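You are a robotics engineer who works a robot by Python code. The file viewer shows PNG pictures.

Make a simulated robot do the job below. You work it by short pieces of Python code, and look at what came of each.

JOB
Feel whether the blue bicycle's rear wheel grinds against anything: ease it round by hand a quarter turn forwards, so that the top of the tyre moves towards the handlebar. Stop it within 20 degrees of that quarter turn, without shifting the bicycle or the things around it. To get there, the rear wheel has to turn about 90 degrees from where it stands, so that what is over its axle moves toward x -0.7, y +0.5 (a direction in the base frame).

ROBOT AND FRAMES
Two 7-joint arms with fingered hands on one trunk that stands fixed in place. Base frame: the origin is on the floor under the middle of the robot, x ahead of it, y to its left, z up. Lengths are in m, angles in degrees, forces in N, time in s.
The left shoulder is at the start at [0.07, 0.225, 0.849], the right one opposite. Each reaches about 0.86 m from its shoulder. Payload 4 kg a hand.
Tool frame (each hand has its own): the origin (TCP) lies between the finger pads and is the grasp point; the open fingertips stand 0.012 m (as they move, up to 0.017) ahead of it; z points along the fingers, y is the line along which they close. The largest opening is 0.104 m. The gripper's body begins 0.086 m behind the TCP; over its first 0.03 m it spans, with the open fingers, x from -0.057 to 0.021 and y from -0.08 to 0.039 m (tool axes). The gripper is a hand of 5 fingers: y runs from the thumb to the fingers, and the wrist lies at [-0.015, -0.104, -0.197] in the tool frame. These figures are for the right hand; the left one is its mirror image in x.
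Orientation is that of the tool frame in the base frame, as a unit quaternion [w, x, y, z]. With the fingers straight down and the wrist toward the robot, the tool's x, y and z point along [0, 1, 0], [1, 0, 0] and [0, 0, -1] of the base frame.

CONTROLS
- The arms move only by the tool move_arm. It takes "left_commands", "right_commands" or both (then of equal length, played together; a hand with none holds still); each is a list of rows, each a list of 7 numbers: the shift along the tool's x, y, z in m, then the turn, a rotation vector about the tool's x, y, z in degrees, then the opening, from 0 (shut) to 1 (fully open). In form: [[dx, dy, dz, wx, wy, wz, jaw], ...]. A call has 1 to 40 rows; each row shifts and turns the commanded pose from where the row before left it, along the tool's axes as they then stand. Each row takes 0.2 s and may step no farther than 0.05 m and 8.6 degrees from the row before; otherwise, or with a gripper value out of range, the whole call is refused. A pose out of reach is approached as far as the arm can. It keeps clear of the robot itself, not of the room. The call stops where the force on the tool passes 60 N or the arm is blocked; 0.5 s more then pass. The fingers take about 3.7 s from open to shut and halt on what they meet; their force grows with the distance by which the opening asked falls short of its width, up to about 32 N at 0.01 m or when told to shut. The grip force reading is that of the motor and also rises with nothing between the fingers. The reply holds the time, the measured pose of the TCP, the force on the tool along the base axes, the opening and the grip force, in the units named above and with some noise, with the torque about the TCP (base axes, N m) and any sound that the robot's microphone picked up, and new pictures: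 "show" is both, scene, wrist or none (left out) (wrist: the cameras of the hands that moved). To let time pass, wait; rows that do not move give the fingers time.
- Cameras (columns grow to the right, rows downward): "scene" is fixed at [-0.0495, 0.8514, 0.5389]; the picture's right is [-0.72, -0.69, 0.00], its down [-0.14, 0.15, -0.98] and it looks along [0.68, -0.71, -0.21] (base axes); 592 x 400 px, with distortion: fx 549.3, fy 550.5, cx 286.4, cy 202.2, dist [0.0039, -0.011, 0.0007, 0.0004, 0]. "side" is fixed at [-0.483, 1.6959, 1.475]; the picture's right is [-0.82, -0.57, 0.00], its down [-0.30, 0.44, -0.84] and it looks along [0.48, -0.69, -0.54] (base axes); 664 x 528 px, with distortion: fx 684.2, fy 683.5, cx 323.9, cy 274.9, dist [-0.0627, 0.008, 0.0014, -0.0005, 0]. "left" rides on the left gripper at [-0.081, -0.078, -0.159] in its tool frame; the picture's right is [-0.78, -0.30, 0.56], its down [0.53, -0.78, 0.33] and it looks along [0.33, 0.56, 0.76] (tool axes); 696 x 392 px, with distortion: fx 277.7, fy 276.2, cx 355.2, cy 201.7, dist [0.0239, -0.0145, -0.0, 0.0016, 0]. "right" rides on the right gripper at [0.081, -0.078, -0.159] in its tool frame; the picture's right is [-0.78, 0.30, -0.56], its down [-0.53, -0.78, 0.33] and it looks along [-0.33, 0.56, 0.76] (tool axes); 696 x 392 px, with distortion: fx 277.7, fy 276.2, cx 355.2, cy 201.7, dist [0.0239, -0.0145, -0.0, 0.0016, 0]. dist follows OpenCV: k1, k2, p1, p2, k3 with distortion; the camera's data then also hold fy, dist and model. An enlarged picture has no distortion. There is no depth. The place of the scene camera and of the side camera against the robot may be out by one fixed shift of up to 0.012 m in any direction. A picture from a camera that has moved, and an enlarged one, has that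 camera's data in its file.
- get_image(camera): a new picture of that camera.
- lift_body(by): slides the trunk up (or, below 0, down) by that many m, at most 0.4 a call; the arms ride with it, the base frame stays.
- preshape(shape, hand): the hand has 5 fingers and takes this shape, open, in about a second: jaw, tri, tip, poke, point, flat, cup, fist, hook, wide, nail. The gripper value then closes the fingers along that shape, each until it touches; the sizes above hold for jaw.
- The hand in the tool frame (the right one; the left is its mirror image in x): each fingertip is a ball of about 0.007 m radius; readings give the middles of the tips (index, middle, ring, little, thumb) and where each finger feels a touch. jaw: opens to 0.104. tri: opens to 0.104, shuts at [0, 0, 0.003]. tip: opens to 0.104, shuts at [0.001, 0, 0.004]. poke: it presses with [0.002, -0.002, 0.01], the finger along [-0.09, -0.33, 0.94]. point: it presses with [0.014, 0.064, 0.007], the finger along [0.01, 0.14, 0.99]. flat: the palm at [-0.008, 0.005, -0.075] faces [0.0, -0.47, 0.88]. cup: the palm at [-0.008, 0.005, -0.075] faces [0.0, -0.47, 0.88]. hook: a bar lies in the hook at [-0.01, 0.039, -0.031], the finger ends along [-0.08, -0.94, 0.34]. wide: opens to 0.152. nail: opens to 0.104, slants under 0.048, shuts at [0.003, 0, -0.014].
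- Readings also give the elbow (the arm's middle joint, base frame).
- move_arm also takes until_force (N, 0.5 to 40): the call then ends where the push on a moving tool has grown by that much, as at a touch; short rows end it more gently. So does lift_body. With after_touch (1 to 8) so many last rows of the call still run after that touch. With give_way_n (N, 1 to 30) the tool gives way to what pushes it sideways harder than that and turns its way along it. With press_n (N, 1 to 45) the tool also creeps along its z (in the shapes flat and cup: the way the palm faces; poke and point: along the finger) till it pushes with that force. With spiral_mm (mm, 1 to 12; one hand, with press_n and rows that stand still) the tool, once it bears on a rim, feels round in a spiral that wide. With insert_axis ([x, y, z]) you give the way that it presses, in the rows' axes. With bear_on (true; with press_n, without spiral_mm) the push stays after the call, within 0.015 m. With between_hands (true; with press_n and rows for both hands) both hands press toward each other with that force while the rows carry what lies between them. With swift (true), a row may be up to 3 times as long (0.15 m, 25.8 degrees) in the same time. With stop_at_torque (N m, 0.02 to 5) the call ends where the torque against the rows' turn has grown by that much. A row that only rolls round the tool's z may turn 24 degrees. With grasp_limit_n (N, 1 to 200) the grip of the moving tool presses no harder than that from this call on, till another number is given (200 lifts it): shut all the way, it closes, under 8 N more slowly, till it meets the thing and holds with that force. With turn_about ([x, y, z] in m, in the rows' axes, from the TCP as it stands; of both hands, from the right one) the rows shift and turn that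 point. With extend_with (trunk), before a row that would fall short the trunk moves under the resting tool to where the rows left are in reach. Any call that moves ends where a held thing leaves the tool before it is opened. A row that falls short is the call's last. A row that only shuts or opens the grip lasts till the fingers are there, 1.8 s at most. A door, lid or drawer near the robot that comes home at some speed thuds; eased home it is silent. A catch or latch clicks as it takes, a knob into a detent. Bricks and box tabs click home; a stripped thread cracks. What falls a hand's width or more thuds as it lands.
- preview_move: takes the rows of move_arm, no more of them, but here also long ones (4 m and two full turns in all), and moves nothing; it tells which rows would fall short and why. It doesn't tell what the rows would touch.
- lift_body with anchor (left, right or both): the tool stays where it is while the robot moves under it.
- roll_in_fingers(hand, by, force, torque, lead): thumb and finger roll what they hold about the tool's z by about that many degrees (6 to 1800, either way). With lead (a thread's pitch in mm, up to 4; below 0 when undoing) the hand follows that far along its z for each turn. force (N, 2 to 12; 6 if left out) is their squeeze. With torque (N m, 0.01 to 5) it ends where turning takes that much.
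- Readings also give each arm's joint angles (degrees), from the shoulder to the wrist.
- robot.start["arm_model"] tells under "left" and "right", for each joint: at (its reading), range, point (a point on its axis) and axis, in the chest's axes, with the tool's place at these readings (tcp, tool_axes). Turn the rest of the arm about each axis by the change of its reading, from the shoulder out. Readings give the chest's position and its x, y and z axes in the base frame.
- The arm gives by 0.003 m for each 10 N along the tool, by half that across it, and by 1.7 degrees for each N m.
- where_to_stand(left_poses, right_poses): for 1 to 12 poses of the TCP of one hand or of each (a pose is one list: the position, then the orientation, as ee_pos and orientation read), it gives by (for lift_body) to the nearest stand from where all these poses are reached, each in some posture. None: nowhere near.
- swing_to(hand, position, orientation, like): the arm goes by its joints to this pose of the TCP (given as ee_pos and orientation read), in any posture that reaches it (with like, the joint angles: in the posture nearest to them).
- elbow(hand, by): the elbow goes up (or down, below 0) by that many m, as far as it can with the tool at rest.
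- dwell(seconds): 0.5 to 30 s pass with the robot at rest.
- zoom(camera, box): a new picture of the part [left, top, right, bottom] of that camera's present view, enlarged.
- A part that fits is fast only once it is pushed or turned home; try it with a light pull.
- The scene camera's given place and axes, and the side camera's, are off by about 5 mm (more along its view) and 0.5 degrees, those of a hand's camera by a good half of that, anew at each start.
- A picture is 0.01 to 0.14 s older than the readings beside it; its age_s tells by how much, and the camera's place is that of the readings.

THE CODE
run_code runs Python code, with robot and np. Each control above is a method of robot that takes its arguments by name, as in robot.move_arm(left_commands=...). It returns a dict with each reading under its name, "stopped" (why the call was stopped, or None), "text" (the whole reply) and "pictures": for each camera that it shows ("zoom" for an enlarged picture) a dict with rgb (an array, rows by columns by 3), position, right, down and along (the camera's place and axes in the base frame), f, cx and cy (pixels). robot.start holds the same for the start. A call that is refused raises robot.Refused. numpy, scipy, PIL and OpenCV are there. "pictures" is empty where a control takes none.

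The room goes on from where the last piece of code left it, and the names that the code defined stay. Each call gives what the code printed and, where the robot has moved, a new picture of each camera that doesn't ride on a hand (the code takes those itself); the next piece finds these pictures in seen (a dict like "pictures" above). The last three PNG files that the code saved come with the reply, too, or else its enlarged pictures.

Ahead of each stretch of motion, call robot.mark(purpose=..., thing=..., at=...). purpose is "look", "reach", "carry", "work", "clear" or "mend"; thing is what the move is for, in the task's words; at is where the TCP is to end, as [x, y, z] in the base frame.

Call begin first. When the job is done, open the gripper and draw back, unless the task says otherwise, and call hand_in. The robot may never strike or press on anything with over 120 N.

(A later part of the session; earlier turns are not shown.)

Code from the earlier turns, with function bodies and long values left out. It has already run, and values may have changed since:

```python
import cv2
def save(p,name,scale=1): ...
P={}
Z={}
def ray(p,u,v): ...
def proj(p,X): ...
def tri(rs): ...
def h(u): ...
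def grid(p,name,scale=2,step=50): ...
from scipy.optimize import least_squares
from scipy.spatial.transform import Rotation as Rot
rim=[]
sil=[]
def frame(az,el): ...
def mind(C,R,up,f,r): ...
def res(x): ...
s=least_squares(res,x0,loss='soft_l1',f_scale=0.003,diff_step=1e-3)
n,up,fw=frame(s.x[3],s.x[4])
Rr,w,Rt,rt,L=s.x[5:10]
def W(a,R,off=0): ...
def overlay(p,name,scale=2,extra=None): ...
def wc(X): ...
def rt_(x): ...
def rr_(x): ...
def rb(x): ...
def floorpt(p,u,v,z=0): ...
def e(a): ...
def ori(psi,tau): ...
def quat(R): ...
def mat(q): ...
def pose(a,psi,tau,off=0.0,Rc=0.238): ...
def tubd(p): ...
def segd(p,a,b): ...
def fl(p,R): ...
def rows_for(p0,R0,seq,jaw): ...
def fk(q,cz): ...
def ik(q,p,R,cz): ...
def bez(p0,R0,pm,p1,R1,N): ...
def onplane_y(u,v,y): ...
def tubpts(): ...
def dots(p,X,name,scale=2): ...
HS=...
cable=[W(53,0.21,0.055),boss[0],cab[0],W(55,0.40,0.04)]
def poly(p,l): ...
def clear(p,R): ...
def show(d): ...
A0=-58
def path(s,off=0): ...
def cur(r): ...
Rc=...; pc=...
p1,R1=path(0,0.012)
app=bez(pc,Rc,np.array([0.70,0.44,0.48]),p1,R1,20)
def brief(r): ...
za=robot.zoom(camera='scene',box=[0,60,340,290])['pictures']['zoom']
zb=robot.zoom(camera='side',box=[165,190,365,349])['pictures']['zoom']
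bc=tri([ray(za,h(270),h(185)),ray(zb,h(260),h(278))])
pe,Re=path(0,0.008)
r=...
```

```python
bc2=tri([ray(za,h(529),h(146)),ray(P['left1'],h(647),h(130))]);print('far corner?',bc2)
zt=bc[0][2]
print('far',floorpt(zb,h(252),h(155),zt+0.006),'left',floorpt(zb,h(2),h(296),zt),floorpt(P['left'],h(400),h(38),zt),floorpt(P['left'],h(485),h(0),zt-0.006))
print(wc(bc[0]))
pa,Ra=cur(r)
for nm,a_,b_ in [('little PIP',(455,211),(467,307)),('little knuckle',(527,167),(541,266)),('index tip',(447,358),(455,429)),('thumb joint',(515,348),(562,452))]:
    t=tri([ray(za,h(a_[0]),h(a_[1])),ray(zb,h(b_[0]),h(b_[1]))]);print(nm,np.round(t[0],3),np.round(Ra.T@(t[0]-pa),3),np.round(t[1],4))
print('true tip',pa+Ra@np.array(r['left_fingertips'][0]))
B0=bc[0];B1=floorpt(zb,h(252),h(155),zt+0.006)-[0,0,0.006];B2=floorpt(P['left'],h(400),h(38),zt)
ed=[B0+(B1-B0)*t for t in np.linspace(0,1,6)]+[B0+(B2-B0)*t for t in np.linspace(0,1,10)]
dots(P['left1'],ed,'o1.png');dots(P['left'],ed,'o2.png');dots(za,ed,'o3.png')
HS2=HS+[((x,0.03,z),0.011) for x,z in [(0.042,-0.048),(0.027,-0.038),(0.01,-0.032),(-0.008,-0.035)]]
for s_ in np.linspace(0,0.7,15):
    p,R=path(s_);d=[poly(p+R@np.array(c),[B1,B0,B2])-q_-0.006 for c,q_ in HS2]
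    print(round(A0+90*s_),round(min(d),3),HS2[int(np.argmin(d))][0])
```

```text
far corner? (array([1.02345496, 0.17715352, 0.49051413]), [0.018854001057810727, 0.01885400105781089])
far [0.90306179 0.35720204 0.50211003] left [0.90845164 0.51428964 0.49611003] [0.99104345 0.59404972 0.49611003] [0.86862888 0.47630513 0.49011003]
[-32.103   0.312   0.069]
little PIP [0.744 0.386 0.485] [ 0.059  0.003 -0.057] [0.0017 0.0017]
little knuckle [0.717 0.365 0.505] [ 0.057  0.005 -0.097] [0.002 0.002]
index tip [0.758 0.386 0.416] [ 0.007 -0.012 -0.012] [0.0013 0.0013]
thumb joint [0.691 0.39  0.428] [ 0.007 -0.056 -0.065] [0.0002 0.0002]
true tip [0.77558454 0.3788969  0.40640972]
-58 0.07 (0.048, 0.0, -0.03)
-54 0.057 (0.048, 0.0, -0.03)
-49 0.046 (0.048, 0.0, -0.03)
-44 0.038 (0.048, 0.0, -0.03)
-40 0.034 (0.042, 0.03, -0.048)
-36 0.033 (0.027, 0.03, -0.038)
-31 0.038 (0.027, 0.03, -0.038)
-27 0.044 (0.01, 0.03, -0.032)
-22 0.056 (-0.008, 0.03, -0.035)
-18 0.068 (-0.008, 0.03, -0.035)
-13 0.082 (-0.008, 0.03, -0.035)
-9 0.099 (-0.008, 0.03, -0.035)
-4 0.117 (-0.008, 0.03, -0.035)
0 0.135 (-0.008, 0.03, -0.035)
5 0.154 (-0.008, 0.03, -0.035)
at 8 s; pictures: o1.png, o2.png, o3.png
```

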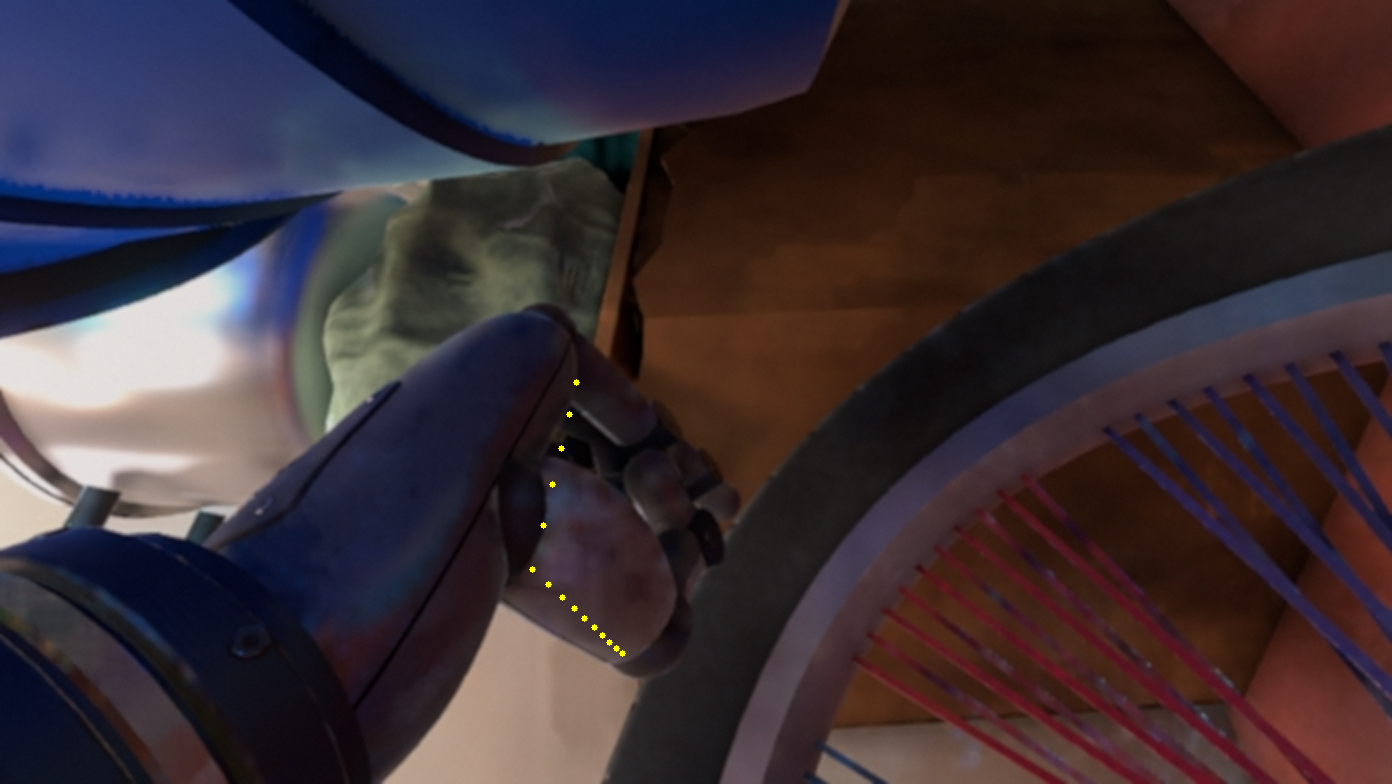

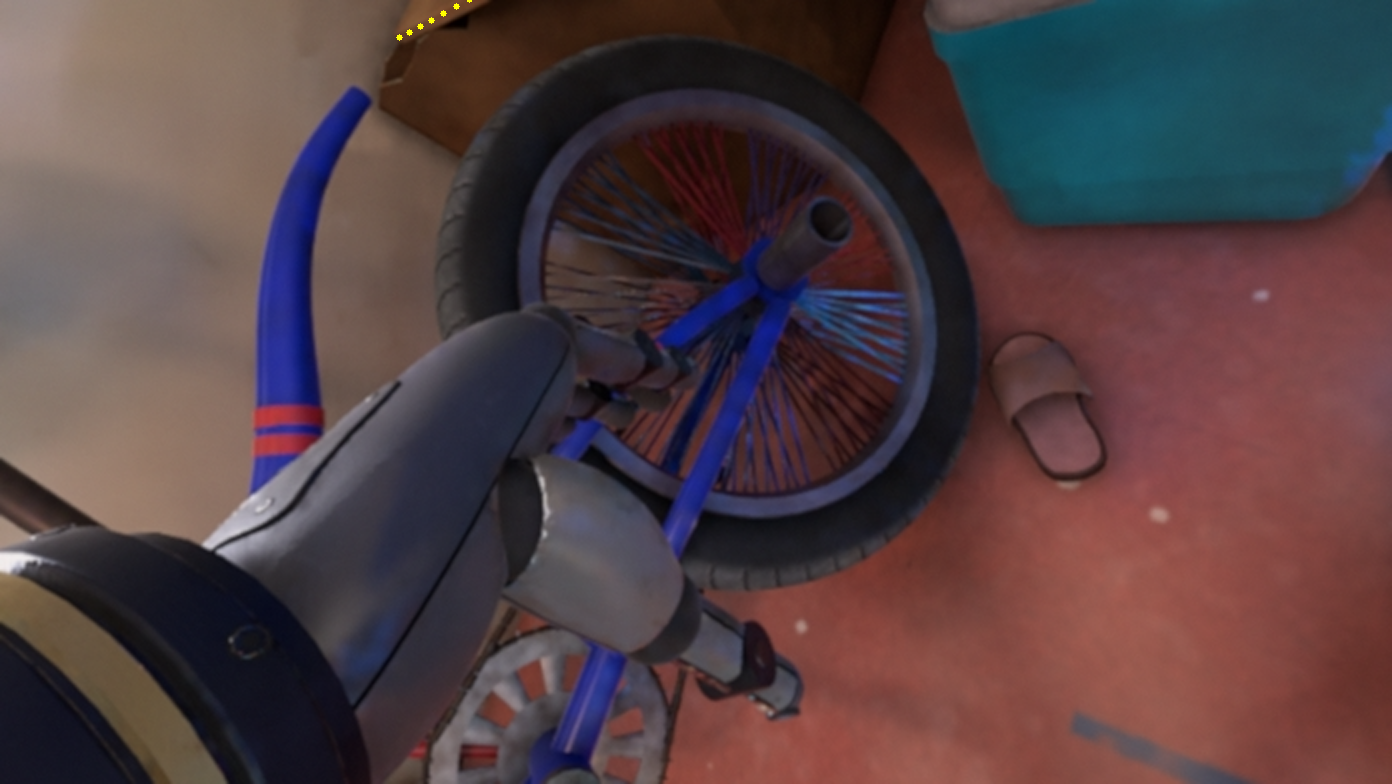

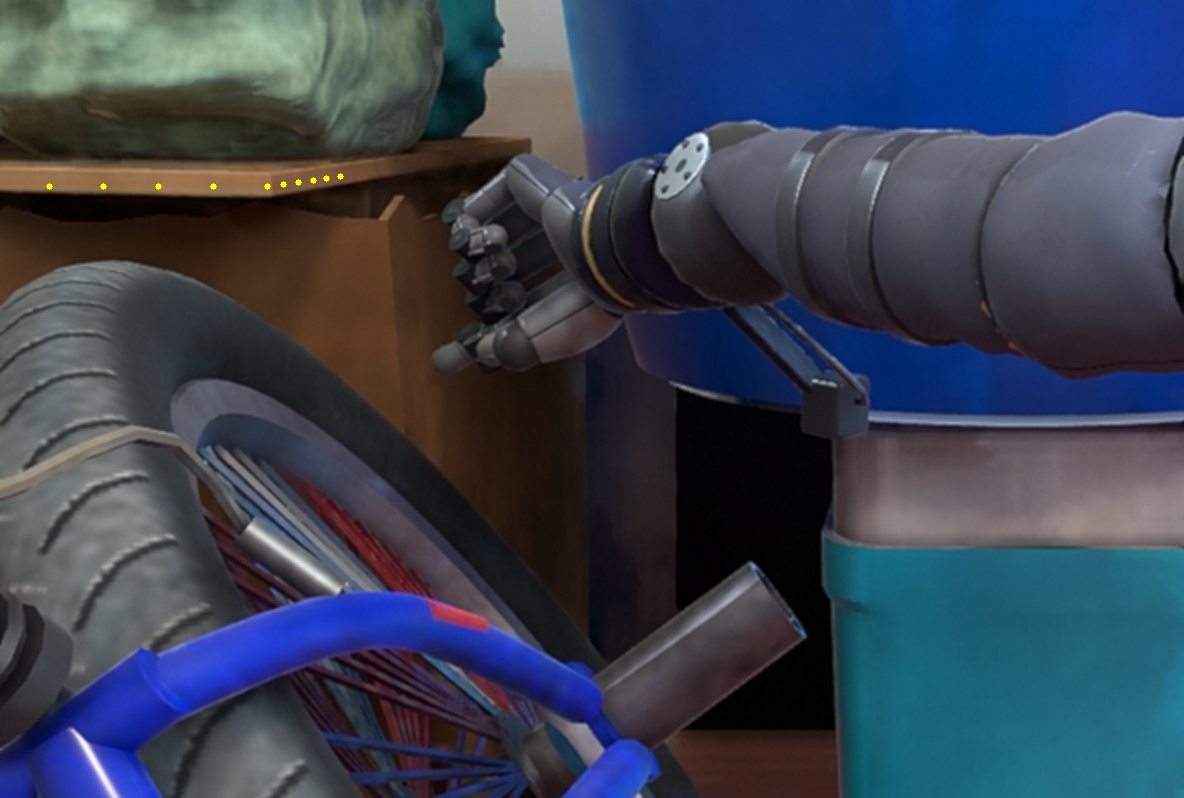

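```python
rim2=rim[:28]+[ray(P['left1'],h(u),h(v)) for u,v in [(718,770),(740,715),(785,625),(838,550),(897,485),(1012,400),(1110,348),(1232,298),(1388,250)]]
sil2=sil[:24]+[ray(P['left1'],h(u),h(v)) for u,v in [(605,778),(640,685),(770,480),(860,390),(970,308),(1110,230),(1250,172),(1388,127)]]
def res2(x):
    C_=x[:3];n_,u_,f_=frame(x[3],x[4]);Rr_,w_,R_,r_=x[5:9]
    sh=np.array([0.0176,-0.007,-0.0096])
    return np.array([mind(C_+w_*n_,Rr_,u_,f_,q) for q in rim2]+[mind(C_,R_,u_,f_,q)-r_ for q in sil2]+[0.4*(mind(C_,R_,u_,f_,(q[0]+sh,q[1]))-r_) for q in sil[24:]])
s2=least_squares(res2,s.x[:9],loss='soft_l1',f_scale=0.002,diff_step=1e-3)
print(np.round(s2.x,4),np.round(s2.x-s.x[:9],4),np.round(s2.fun*1000,1))
old=[W(a,Rt,rt) for a in (-58,-13,32)]
if np.abs(s2.x-s.x[:9]).max()<0.02:
    C=s2.x[:3];n,up,fw=frame(s2.x[3],s2.x[4]);Rr,w,Rt,rt=s2.x[5:9]
print([wc(o).tolist() for o in old])
def path(s,off=0): return pose(A0+90*s,-80+55*s,21-12*s,off,Rc=Rt)
pe,Re=path(0,0.008);print(np.round(pe,3),show(clear(pe,Re)))
pa,Ra=app[14];rv=Rot.from_matrix(Ra.T@Re).as_rotvec()
seq=[(pa+(pe-pa)*u,Ra@Rot.from_rotvec(rv*u).as_matrix()) for u in (0.15,0.4,0.65,0.87,1.0)]
r=robot.move_arm(left_commands=rows_for(pa,Ra,seq,1.0));brief(r)
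if r['stopped'] is None and np.linalg.norm(r['left_force'])<3:
    r=robot.move_arm(left_commands=rows_for(pe,Re,[path(0,o) for o in np.arange(0.006,-0.0121,-0.002)],1.0),until_force=3,show='wrist');brief(r)
    overlay(r['pictures']['left'],'o1.png',extra=[W(A0,Rt,rt)])
grid(robot.zoom(camera='scene',box=[0,60,340,290])['pictures']['zoom'],'z1.png')
grid(robot.zoom(camera='side',box=[165,190,365,349])['pictures']['zoom'],'z2.png')
```

```text
[ 0.6354  0.446   0.2392 -2.1727  0.617   0.2104  0.0156  0.2458  0.0272] [ 0.0011 -0.0004 -0.0015 -0.0136  0.0035  0.0009 -0.0024  0.0096 -0.0084] [ 0.7  0.3  0.4  0.6  0.2  0.2  0.2  0.9  0.1  0.2  0.8  0.2  0.2  0.3
  0.3  0.3  0.8  0.5  0.7  0.2  1.4  0.4  0.1  0.4  1.8  5.8  2.7  1.5
  1.7  1.2  0.9  0.2  0.2  0.5  0.5  0.2  0.9 -1.5 -0.3 -0.5 -0.5  0.6
  0.4  0.2  0.4  0.4 -0.7 -0.8 -0.4  0.3  0.6  0.5 -0.1 -0.4 -0.8  0.6
 -0.1 -0.5  1.5  0.4  0.7 -1.   0.2 -0.6 -0.6 -0.   0.8  0.5 -0.2  3.2
  1.7  0.5 -0.6 -0.7 -1.  -1.2 -1.4  0.1  0.   0.8  0.8  0.1  1.5  0.5]
[[-57.254, 0.236, 0.035], [-12.323, 0.237, 0.037], [32.476, 0.237, 0.039]]
[0.828 0.362 0.373] tub 0.038 peg 0.040 stay 0.096 cable 0.193 fen 0.186
stopped None tip [-58.041, 0.249, 0.043] F n/rad/tan [-0.3  0.4 -0.3]
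time_s: 9.7
left_ee_pos: [0.8306, 0.3614, 0.3741]
left_orientation: [-0.039, 0.767, 0.397, 0.503]
left_force: [0.5, -0.1, -0.2]
left_wrist_torque: [0.0, 0.03, 0.01]
left_gripper_width: 0.0001
left_grip_force: 0.0
left_shape: poke
left_fingertips: [[-0.0022, 0.0015, 0.0023], [0.0087, -0.0039, -0.0473], [0.0256, -0.0073, -0.0551], [0.0376, -0.0091, -0.062], [-0.0059, -0.0029, -0.0411]]
left_joint angles: [50.9, 23.5, -39.9, 36.2, 9.4, 1.6, -19.5]
left_elbow: [0.3205, 0.3444, 0.5279]
left joints allow a turn about the tool's z of: [0.0, -50.0]
trunk travel left (down, up): [-0.204, 0.736]
chest position: [0.0002, -0.0001, 0.7079]
stopped stopped in row 8 (left hand): the force on the tool changed by as much as was asked; the commanded pose now lies on the row's line, as far along as the tool got tip [-58.299, 0.246, 0.033] F n/rad/tan [1.7 0.7 0.8]
time_s: 11.9
left_ee_pos: [0.8329, 0.368, 0.3663]
left_orientation: [-0.039, 0.766, 0.397, 0.504]
left_force: [-0.3, -0.7, 1.8]
left_wrist_torque: [-0.03, 0.01, -0.01]
left_gripper_width: 0.0001
left_grip_force: 0.1
left_shape: poke
left_fingertips: [[-0.0022, 0.0015, 0.0023], [0.0087, -0.0039, -0.0473], [0.0256, -0.0073, -0.0551], [0.0376, -0.0091, -0.062], [-0.0059, -0.0029, -0.0411]]
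left_touch: [[-0.0022, -0.001, 0.0083], -, -, -, -]
left_joint angles: [53.2, 22.4, -42.8, 30.1, 10.0, 5.5, -18.0]
left_elbow: [0.3274, 0.3384, 0.5342]
left joints allow a turn about the tool's z of: [10.0, -40.0]
trunk travel left (down, up): [-0.203, 0.737]
chest position: [-0.0001, -0.0001, 0.7079]
stopped in row 8 (left hand): the force on the tool changed by as much as was asked; the commanded pose now lies on the row's line, as far along as the tool got
at 12 s; pictures: scene, side, o1.png, z1.png, z2.png
```

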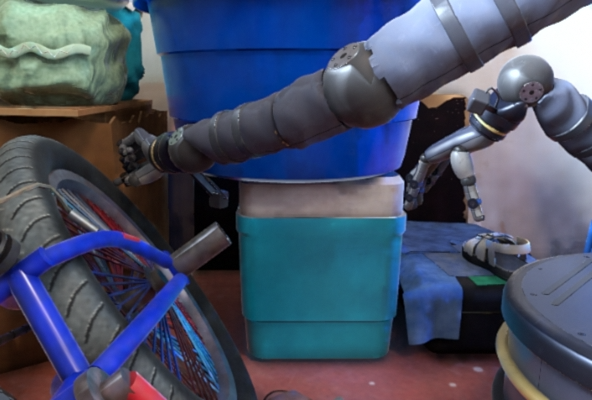

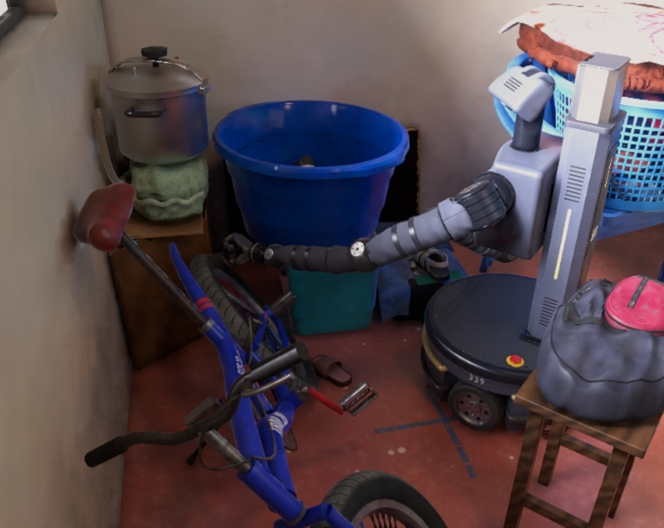

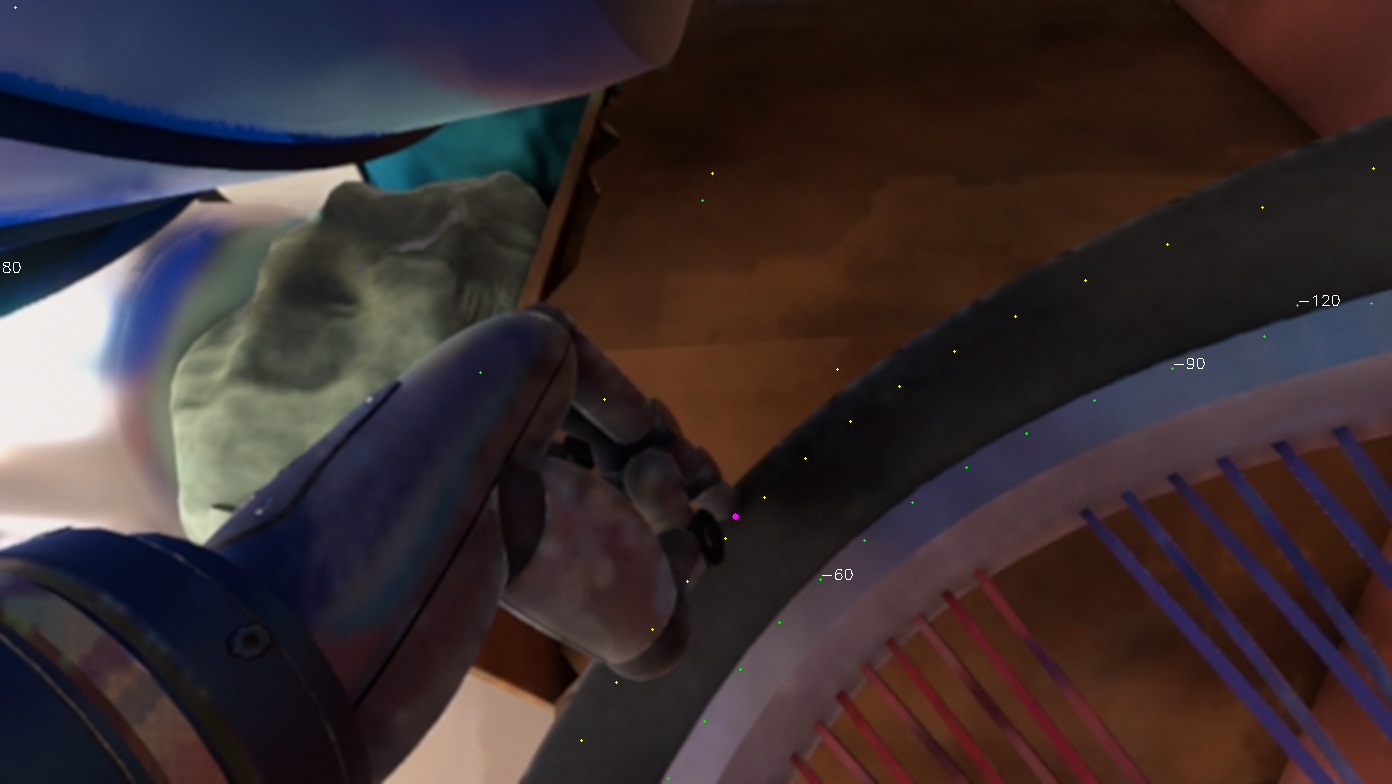

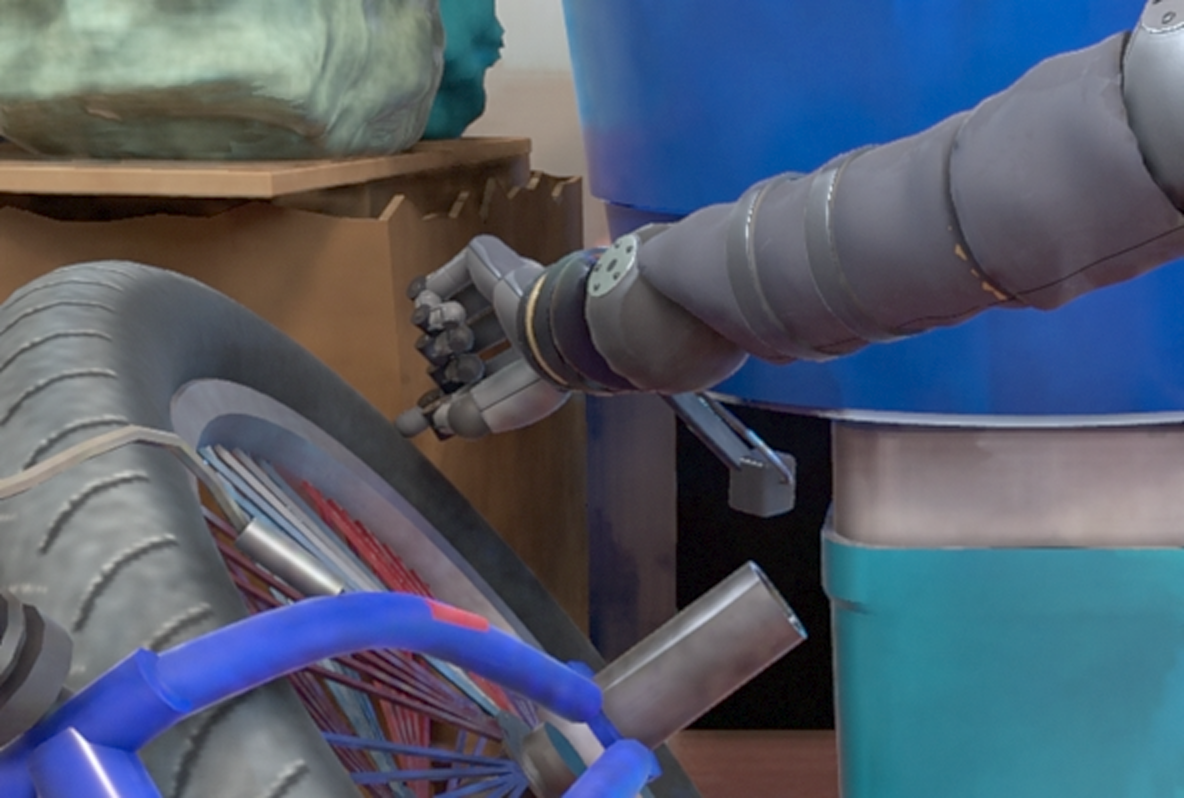

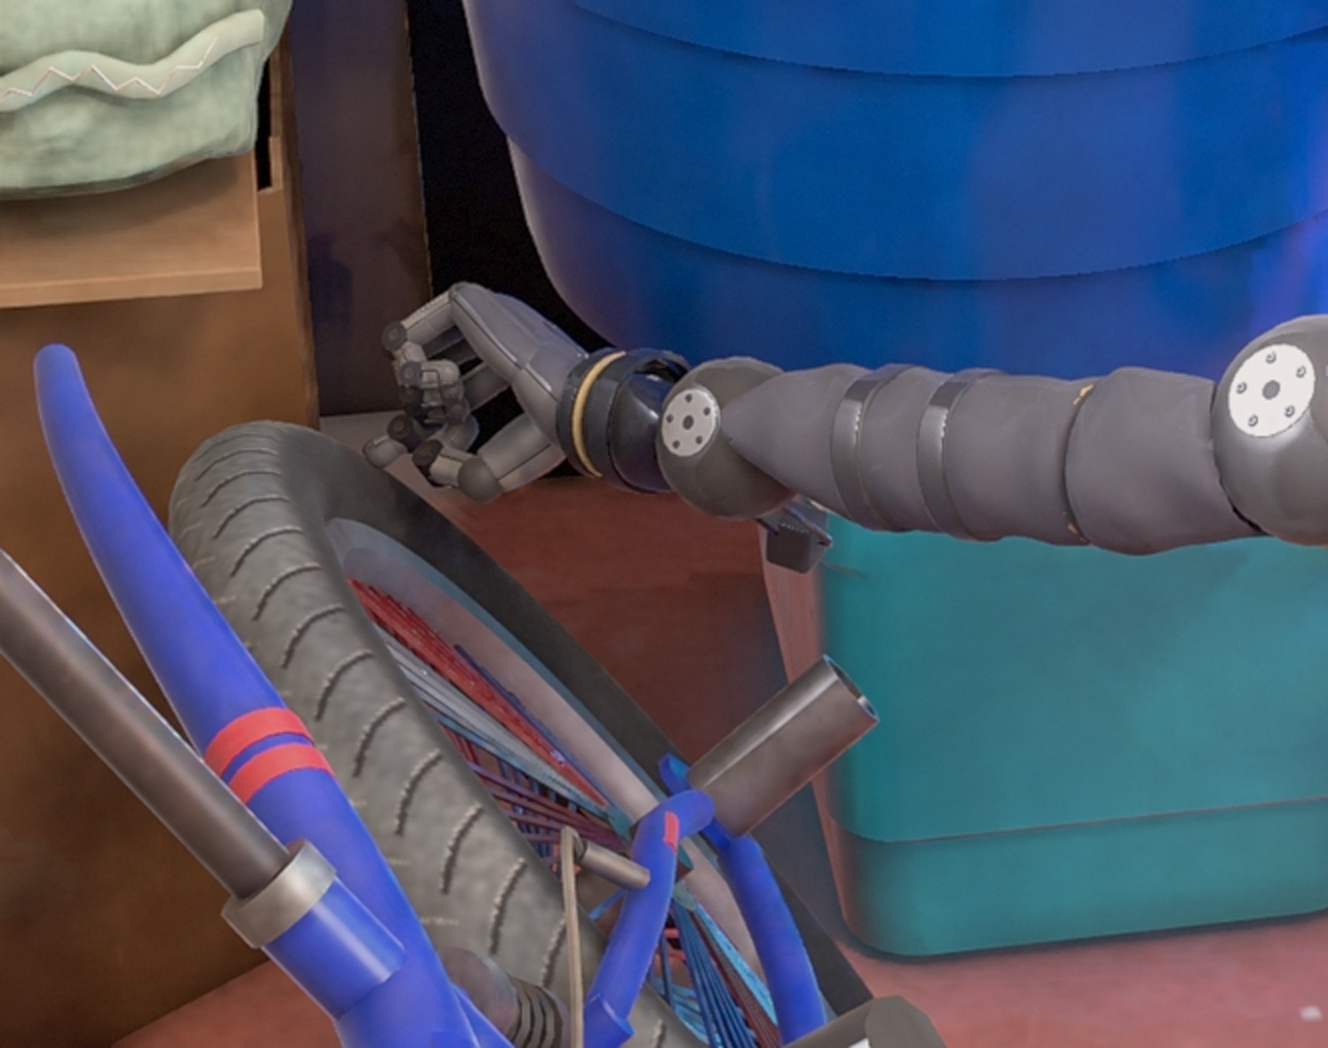

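```python
def wang(p,u,v,off=0):
    o,d=ray(p,u,v);X=o+d*((C+off*n-o)@n)/(d@n);return wc(X).tolist()
print('red rear spoke: start',wang(Z['l1'],h(721),h(271)),wang(P['left1'],h(1026),h(477)),'now',wang(r['pictures']['left'],h(980),h(572)))
print('red front spoke: start',wang(Z['l1'],h(527),h(299)),'blue front',wang(Z['l1'],h(786),h(283)))
robot.mark(purpose='work',thing="the blue bicycle's rear wheel",at=[float(t) for t in path(1)[0]])
angs=[0,0,0,0.7,2,4,7,10,13,16,19,22,25,27.5,29.2,30]
ps,Rs=path(0)
r=robot.move_arm(left_commands=rows_for(ps,Rs,[path(a/90) for a in angs],1.0),press_n=7,show='wrist');brief(r)
overlay(r['pictures']['left'],'o1.png')
grid(robot.zoom(camera='scene',box=[0,60,340,290])['pictures']['zoom'],'z1.png')
grid(robot.zoom(camera='side',box=[165,190,365,349])['pictures']['zoom'],'z2.png')
```

```text
red rear spoke: start [-69.666, 0.187, -0.0] [-70.241, 0.188, -0.0] now [-70.629, 0.19, 0.0]
red front spoke: start [-39.803, 0.187, -0.0] blue front [-79.633, 0.187, 0.0]
stopped None tip [-27.949, 0.239, 0.035] F n/rad/tan [ 6.7  0.2 -1.6]
time_s: 15.6
left_ee_pos: [0.7853, 0.459, 0.4389]
left_orientation: [-0.006, 0.67, 0.521, 0.529]
left_force: [-2.0, -5.6, 3.4]
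left_wrist_torque: [-0.07, 0.02, -0.02]
left_gripper_width: 0.0001
left_grip_force: 0.1
left_shape: poke
left_fingertips: [[-0.0045, -0.0078, 0.0], [0.0087, -0.0039, -0.0473], [0.0256, -0.0073, -0.0551], [0.0376, -0.0091, -0.062], [-0.0058, -0.004, -0.0412]]
left_touch: [[-0.0062, -0.0052, 0.0075], -, -, -, -]
left_joint angles: [36.4, 24.1, -6.4, 57.2, 3.4, -5.6, -25.8]
left_elbow: [0.2656, 0.3603, 0.476]
left joints allow a turn about the tool's z of: [30.0, -90.0]
trunk travel left (down, up): [-0.203, 0.737]
chest position: [-0.0004, -0.0004, 0.7079]
at 16 s; pictures: scene, side, o1.png, z1.png, z2.png
```

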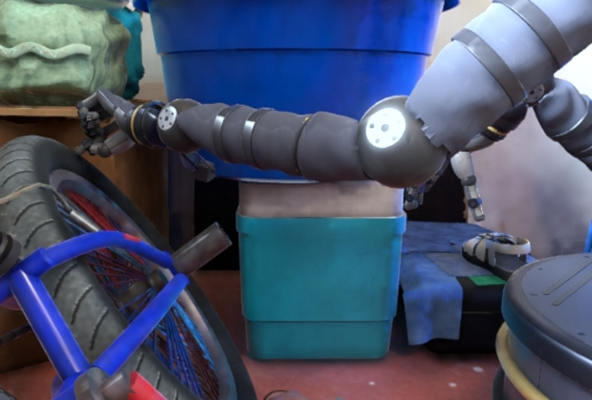

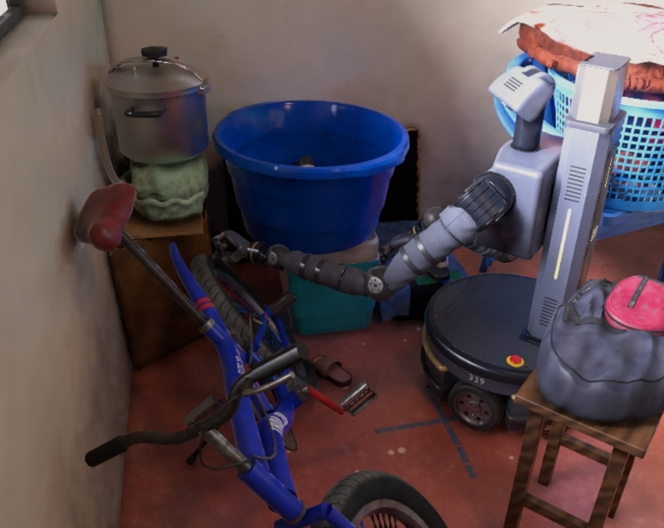

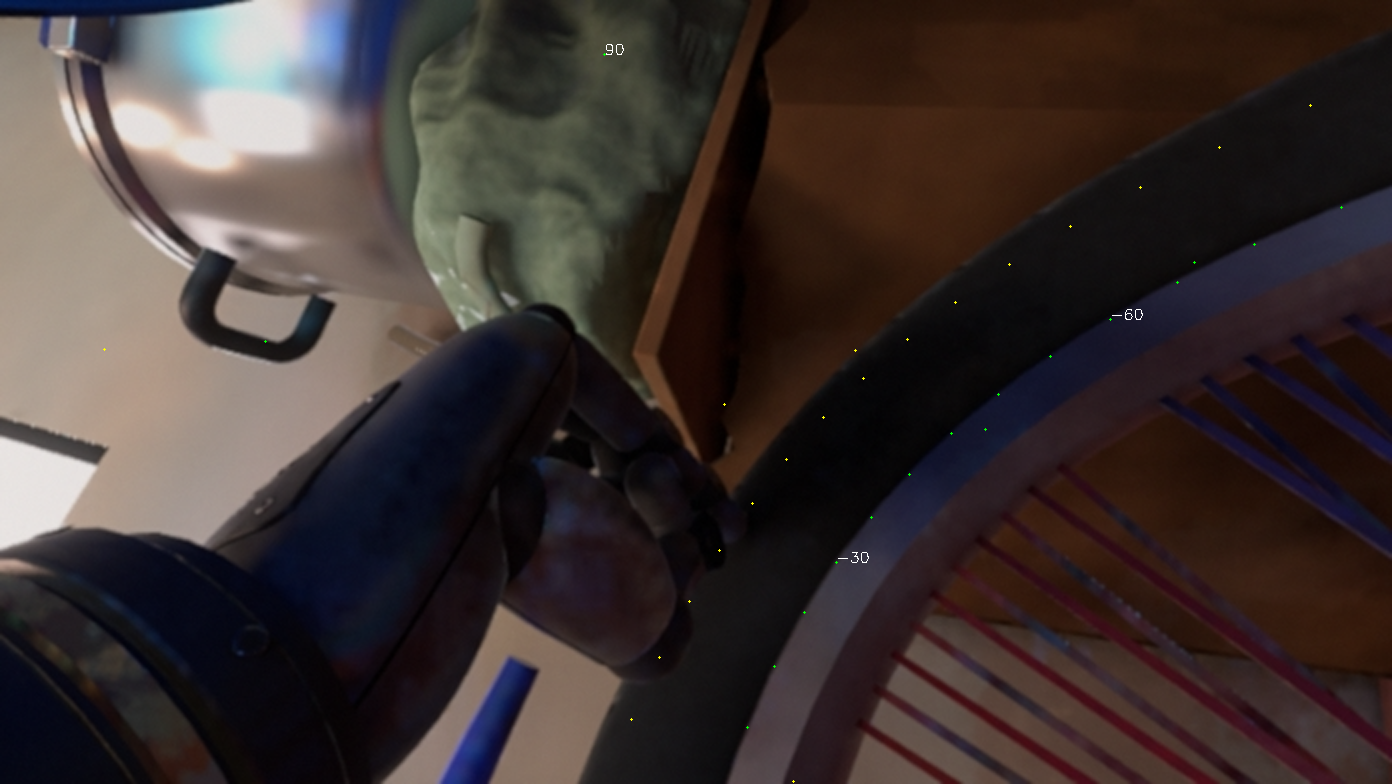

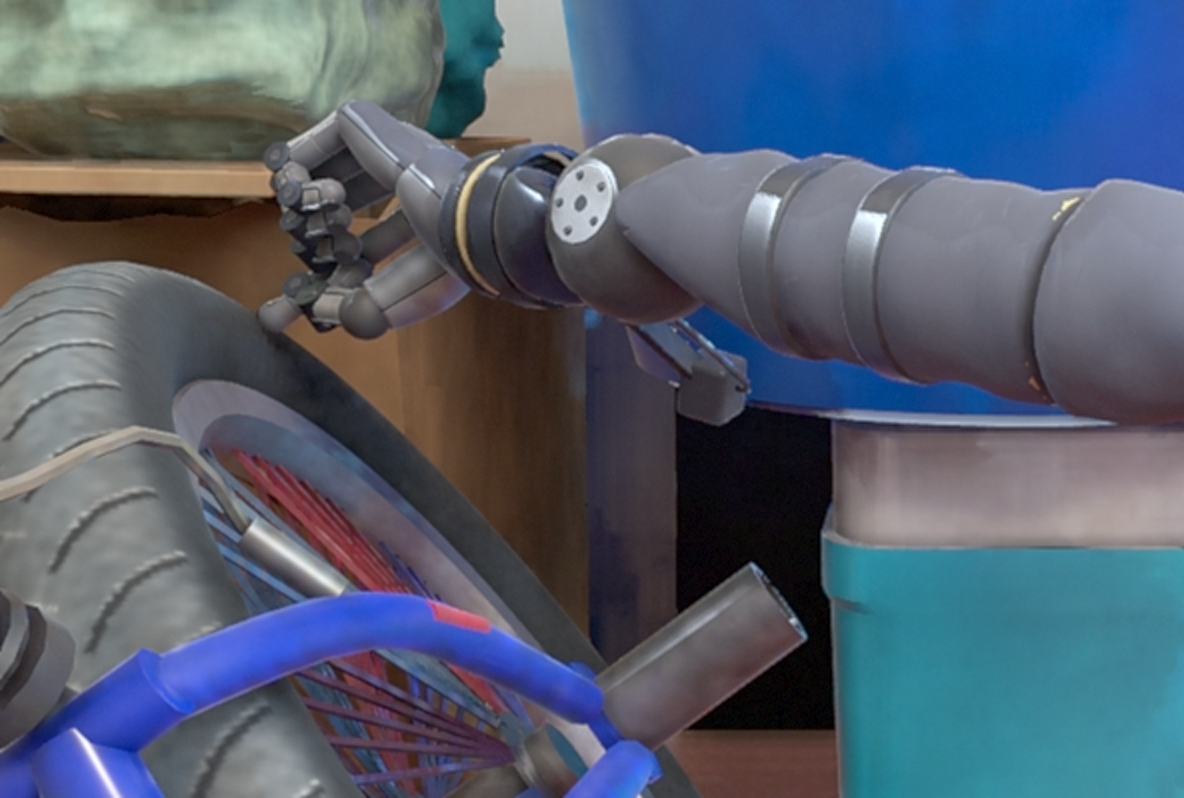

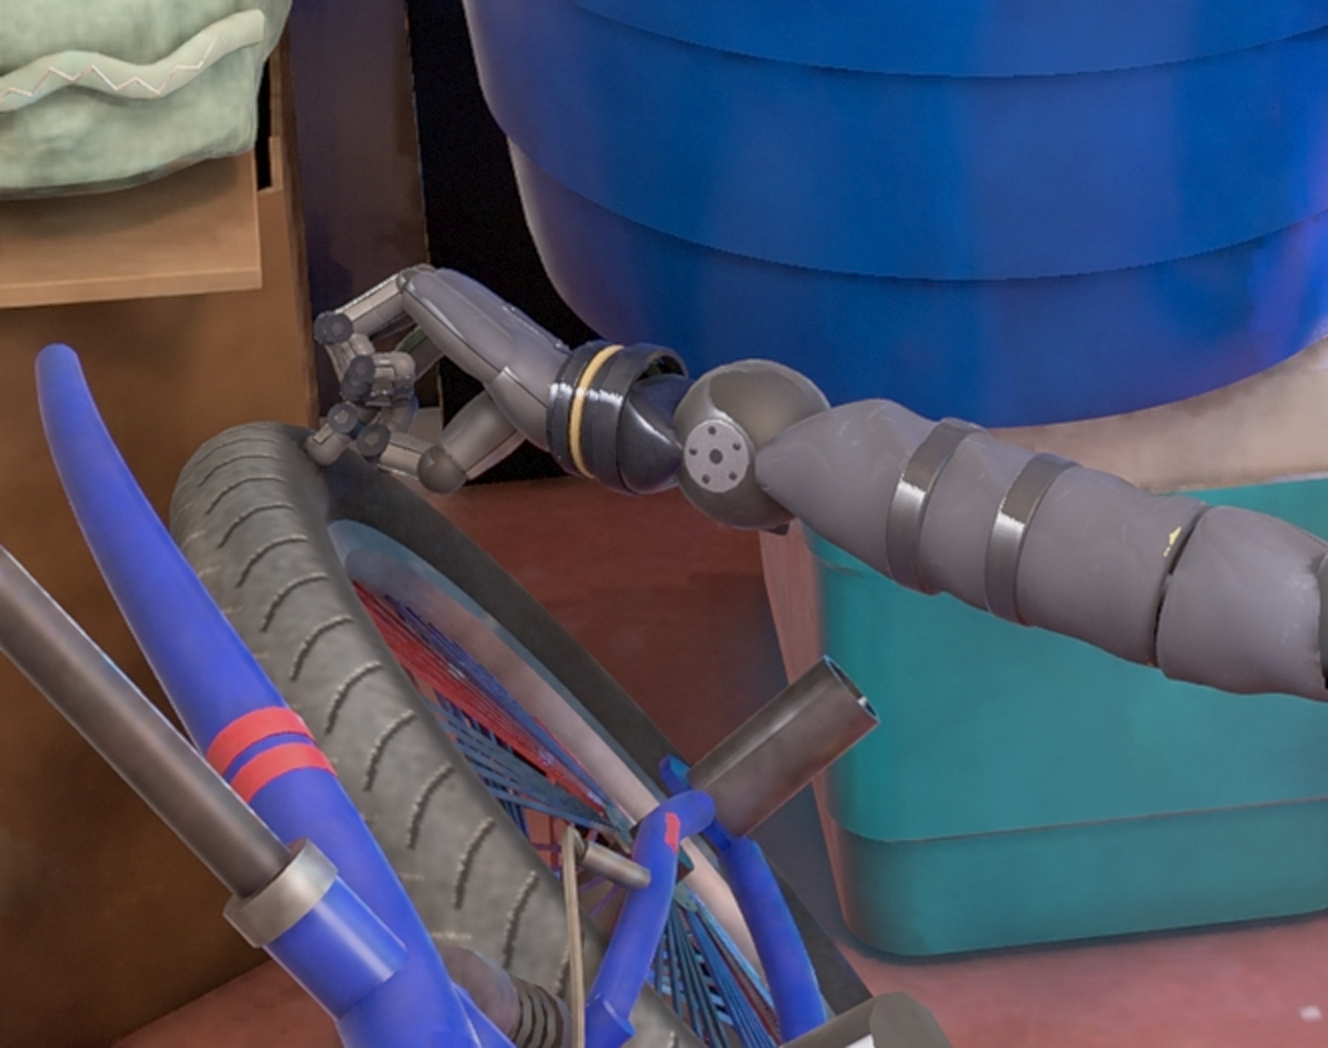

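```python
P['left2']=r['pictures']['left']
print('red rear',wang(P['left2'],h(1062),h(466)),'blue front',wang(P['left2'],h(1162),h(399)))
print('tcp',wc(cur(r)[0]).tolist(),'plan',wc(path(1/3)[0]).tolist())
HS=HS[:7]+[((0.047,0.018,-0.043),0.011),((0.042,-0.005,-0.05),0.01),((0.028,0.02,-0.033),0.011),((0.026,0.0,-0.04),0.01),((0.0,-0.044,-0.053),0.014),((-0.003,-0.018,-0.04),0.011),((-0.008,0.025,-0.035),0.011)]
for a,psi,tau in [(32,-25,9),(32,-25,18),(32,-40,18),(35,-40,18),(35,-30,15),(35,-45,15),(37,-40,15),(37,-40,12),(37,-20,18),(39,-40,12)]:
    p,R=pose(a,psi,tau,0,Rt);print(a,psi,tau,show(clear(p,R)),'tip-cable %.3f'%(poly(p,cable)-0.016),np.round(p+R@np.array([0.015,-0.104,-0.197]),3))
def shift(a,b,box):
    l,t,r_,b_=box
    A=cv2.cvtColor(np.asarray(a['rgb']).astype(np.uint8),cv2.COLOR_RGB2GRAY)[t:b_,l:r_].astype(np.float32)
    B=cv2.cvtColor(np.asarray(b['rgb']).astype(np.uint8),cv2.COLOR_RGB2GRAY)[t:b_,l:r_].astype(np.float32)
    return np.round(cv2.phaseCorrelate(A,B,cv2.createHanningWindow(A.shape[::-1],cv2.CV_32F))[0],2)
boxes=dict(saddle=(70,180,140,255),bar=(80,400,220,475),front=(320,465,440,527),pedal=(300,375,385,420),tub=(210,95,410,255),pot=(100,40,215,225))
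for k,b in boxes.items(): print(k,shift(P['side'],seen['side'],b))
```

```text
red rear [-49.388, 0.188, 0.0] blue front [-59.014, 0.189, -0.0]
tcp [-28.035, 0.247, 0.038] plan [-27.278, 0.246, 0.037]
32 -25 9 tub 0.197 peg 0.083 stay 0.026 cable 0.019 fen 0.074 tip-cable 0.054 [0.399 0.461 0.44 ]
32 -25 18 tub 0.213 peg 0.076 stay 0.017 cable 0.009 fen 0.079 tip-cable 0.054 [0.393 0.471 0.407]
32 -40 18 tub 0.251 peg 0.114 stay 0.021 cable 0.005 fen 0.074 tip-cable 0.054 [0.374 0.503 0.428]
35 -40 18 tub 0.260 peg 0.123 stay 0.013 cable -0.000 fen 0.075 tip-cable 0.041 [0.363 0.506 0.423]
35 -30 15 tub 0.229 peg 0.096 stay 0.012 cable 0.003 fen 0.077 tip-cable 0.041 [0.376 0.48  0.418]
35 -45 15 tub 0.266 peg 0.134 stay 0.019 cable 0.004 fen 0.073 tip-cable 0.042 [0.362 0.51  0.441]
37 -40 15 tub 0.260 peg 0.126 stay 0.011 cable 0.003 fen 0.076 tip-cable 0.033 [0.358 0.502 0.429]
37 -40 12 tub 0.253 peg 0.124 stay 0.014 cable 0.006 fen 0.075 tip-cable 0.033 [0.362 0.496 0.439]
37 -20 18 tub 0.216 peg 0.076 stay 0.001 cable -0.002 fen 0.086 tip-cable 0.033 [0.382 0.465 0.391]
39 -40 12 tub 0.259 peg 0.129 stay 0.010 cable 0.008 fen 0.077 tip-cable 0.025 [0.354 0.498 0.434]
saddle [0.41 0.31]
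bar [0.47 0.07]
front [0.12 0.06]
pedal [0.06 0.65]
tub [-0.07  0.02]
pot [ 0.04 -0.04]
at 16 s; pictures: none, as the robot has not moved
```

```python
for a,psi,tau in [(34,-10,10),(34,0,10),(36,-5,8),(36,5,8),(36,0,12),(38,0,8),(38,-10,6),(38,10,8)]:
    p,R=pose(a,psi,tau,0,Rt);print(a,psi,tau,show(clear(p,R)),'tip-cable %.3f'%(poly(p,cable)-0.016))
def path2(a):  # a: finger's wheel angle
    u=(a+28)/64
    return pose(a,-80+55/3+u*(56.7),17-8*u*u,0,Rt)
angs=[-28,-28,-28,-27.6,-26.7,-25.3]+list(np.arange(-23.5,-3,1.8))+[-2.5,-2]
ps,Rs=path2(-28)
rows=rows_for(ps,Rs,[path2(a) for a in angs],1.0)
print(robot.preview_move(left_commands=rows_for(ps,Rs,[path2(a) for a in np.linspace(-26,36,20)],1.0))['text'])
r=robot.move_arm(left_commands=rows,press_n=10,show='wrist');brief(r)
overlay(r['pictures']['left'],'o1.png')
zc=robot.zoom(camera='scene',box=[0,60,340,290])['pictures']['zoom'];grid(zc,'z1.png')
grid(robot.zoom(camera='side',box=[165,190,365,349])['pictures']['zoom'],'z2.png')
sd=robot.get_image(camera='side')['pictures']['side']
print({k:shift(P['side'],sd,b).tolist() for k,b in boxes.items()})
```

```text
34 -10 10 tub 0.174 peg 0.066 stay 0.018 cable 0.018 fen 0.083 tip-cable 0.045
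34 0 10 tub 0.157 peg 0.063 stay 0.020 cable 0.020 fen 0.086 tip-cable 0.045
36 -5 8 tub 0.169 peg 0.069 stay 0.015 cable 0.016 fen 0.085 tip-cable 0.037
36 5 8 tub 0.154 peg 0.070 stay 0.017 cable 0.015 fen 0.088 tip-cable 0.037
36 0 12 tub 0.164 peg 0.057 stay 0.011 cable 0.015 fen 0.089 tip-cable 0.037
38 0 8 tub 0.167 peg 0.068 stay 0.010 cable 0.011 fen 0.089 tip-cable 0.029
38 -10 6 tub 0.182 peg 0.077 stay 0.012 cable 0.012 fen 0.084 tip-cable 0.029
38 10 8 tub 0.153 peg 0.072 stay 0.012 cable 0.009 fen 0.093 tip-cable 0.029
every row is in reach
left fingertips at the last pose, as now bent (base frame): [[0.566, 0.596, 0.412], [0.532, 0.571, 0.437], [0.515, 0.573, 0.439], [0.501, 0.575, 0.441], [0.547, 0.566, 0.433]]
stopped None tip [-1.701, 0.237, 0.037] F n/rad/tan [ 9.7 -0.9 -1.7]
time_s: 20.1
left_ee_pos: [0.7044, 0.532, 0.4626]
left_orientation: [0.06, 0.527, 0.645, 0.55]
left_force: [-3.4, -7.9, 4.8]
left_wrist_torque: [-0.07, 0.0, -0.07]
left_gripper_width: 0.0001
left_grip_force: 0.1
left_shape: poke
left_fingertips: [[-0.0045, -0.0078, 0.0], [0.0087, -0.0039, -0.0473], [0.0256, -0.0073, -0.0551], [0.0376, -0.0091, -0.062], [-0.0054, -0.0026, -0.041]]
left_touch: [[-0.0075, -0.0065, 0.0076], -, -, -, -]
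left_joint angles: [25.7, 12.5, 22.0, 72.2, -2.6, -1.7, -27.0]
left_elbow: [0.2235, 0.3043, 0.4278]
left joints allow a turn about the tool's z of: [260.0, -310.0]
trunk travel left (down, up): [-0.203, 0.737]
chest position: [-0.0004, -0.0014, 0.7091]
{'saddle': [0.41, 0.19], 'bar': [0.37, 0.08], 'front': [0.11, 0.06], 'pedal': [-0.04, 0.71], 'tub': [0.03, -0.02], 'pot': [0.02, -0.04]}
at 20 s; pictures: scene, side, o1.png, z1.png, z2.png
```

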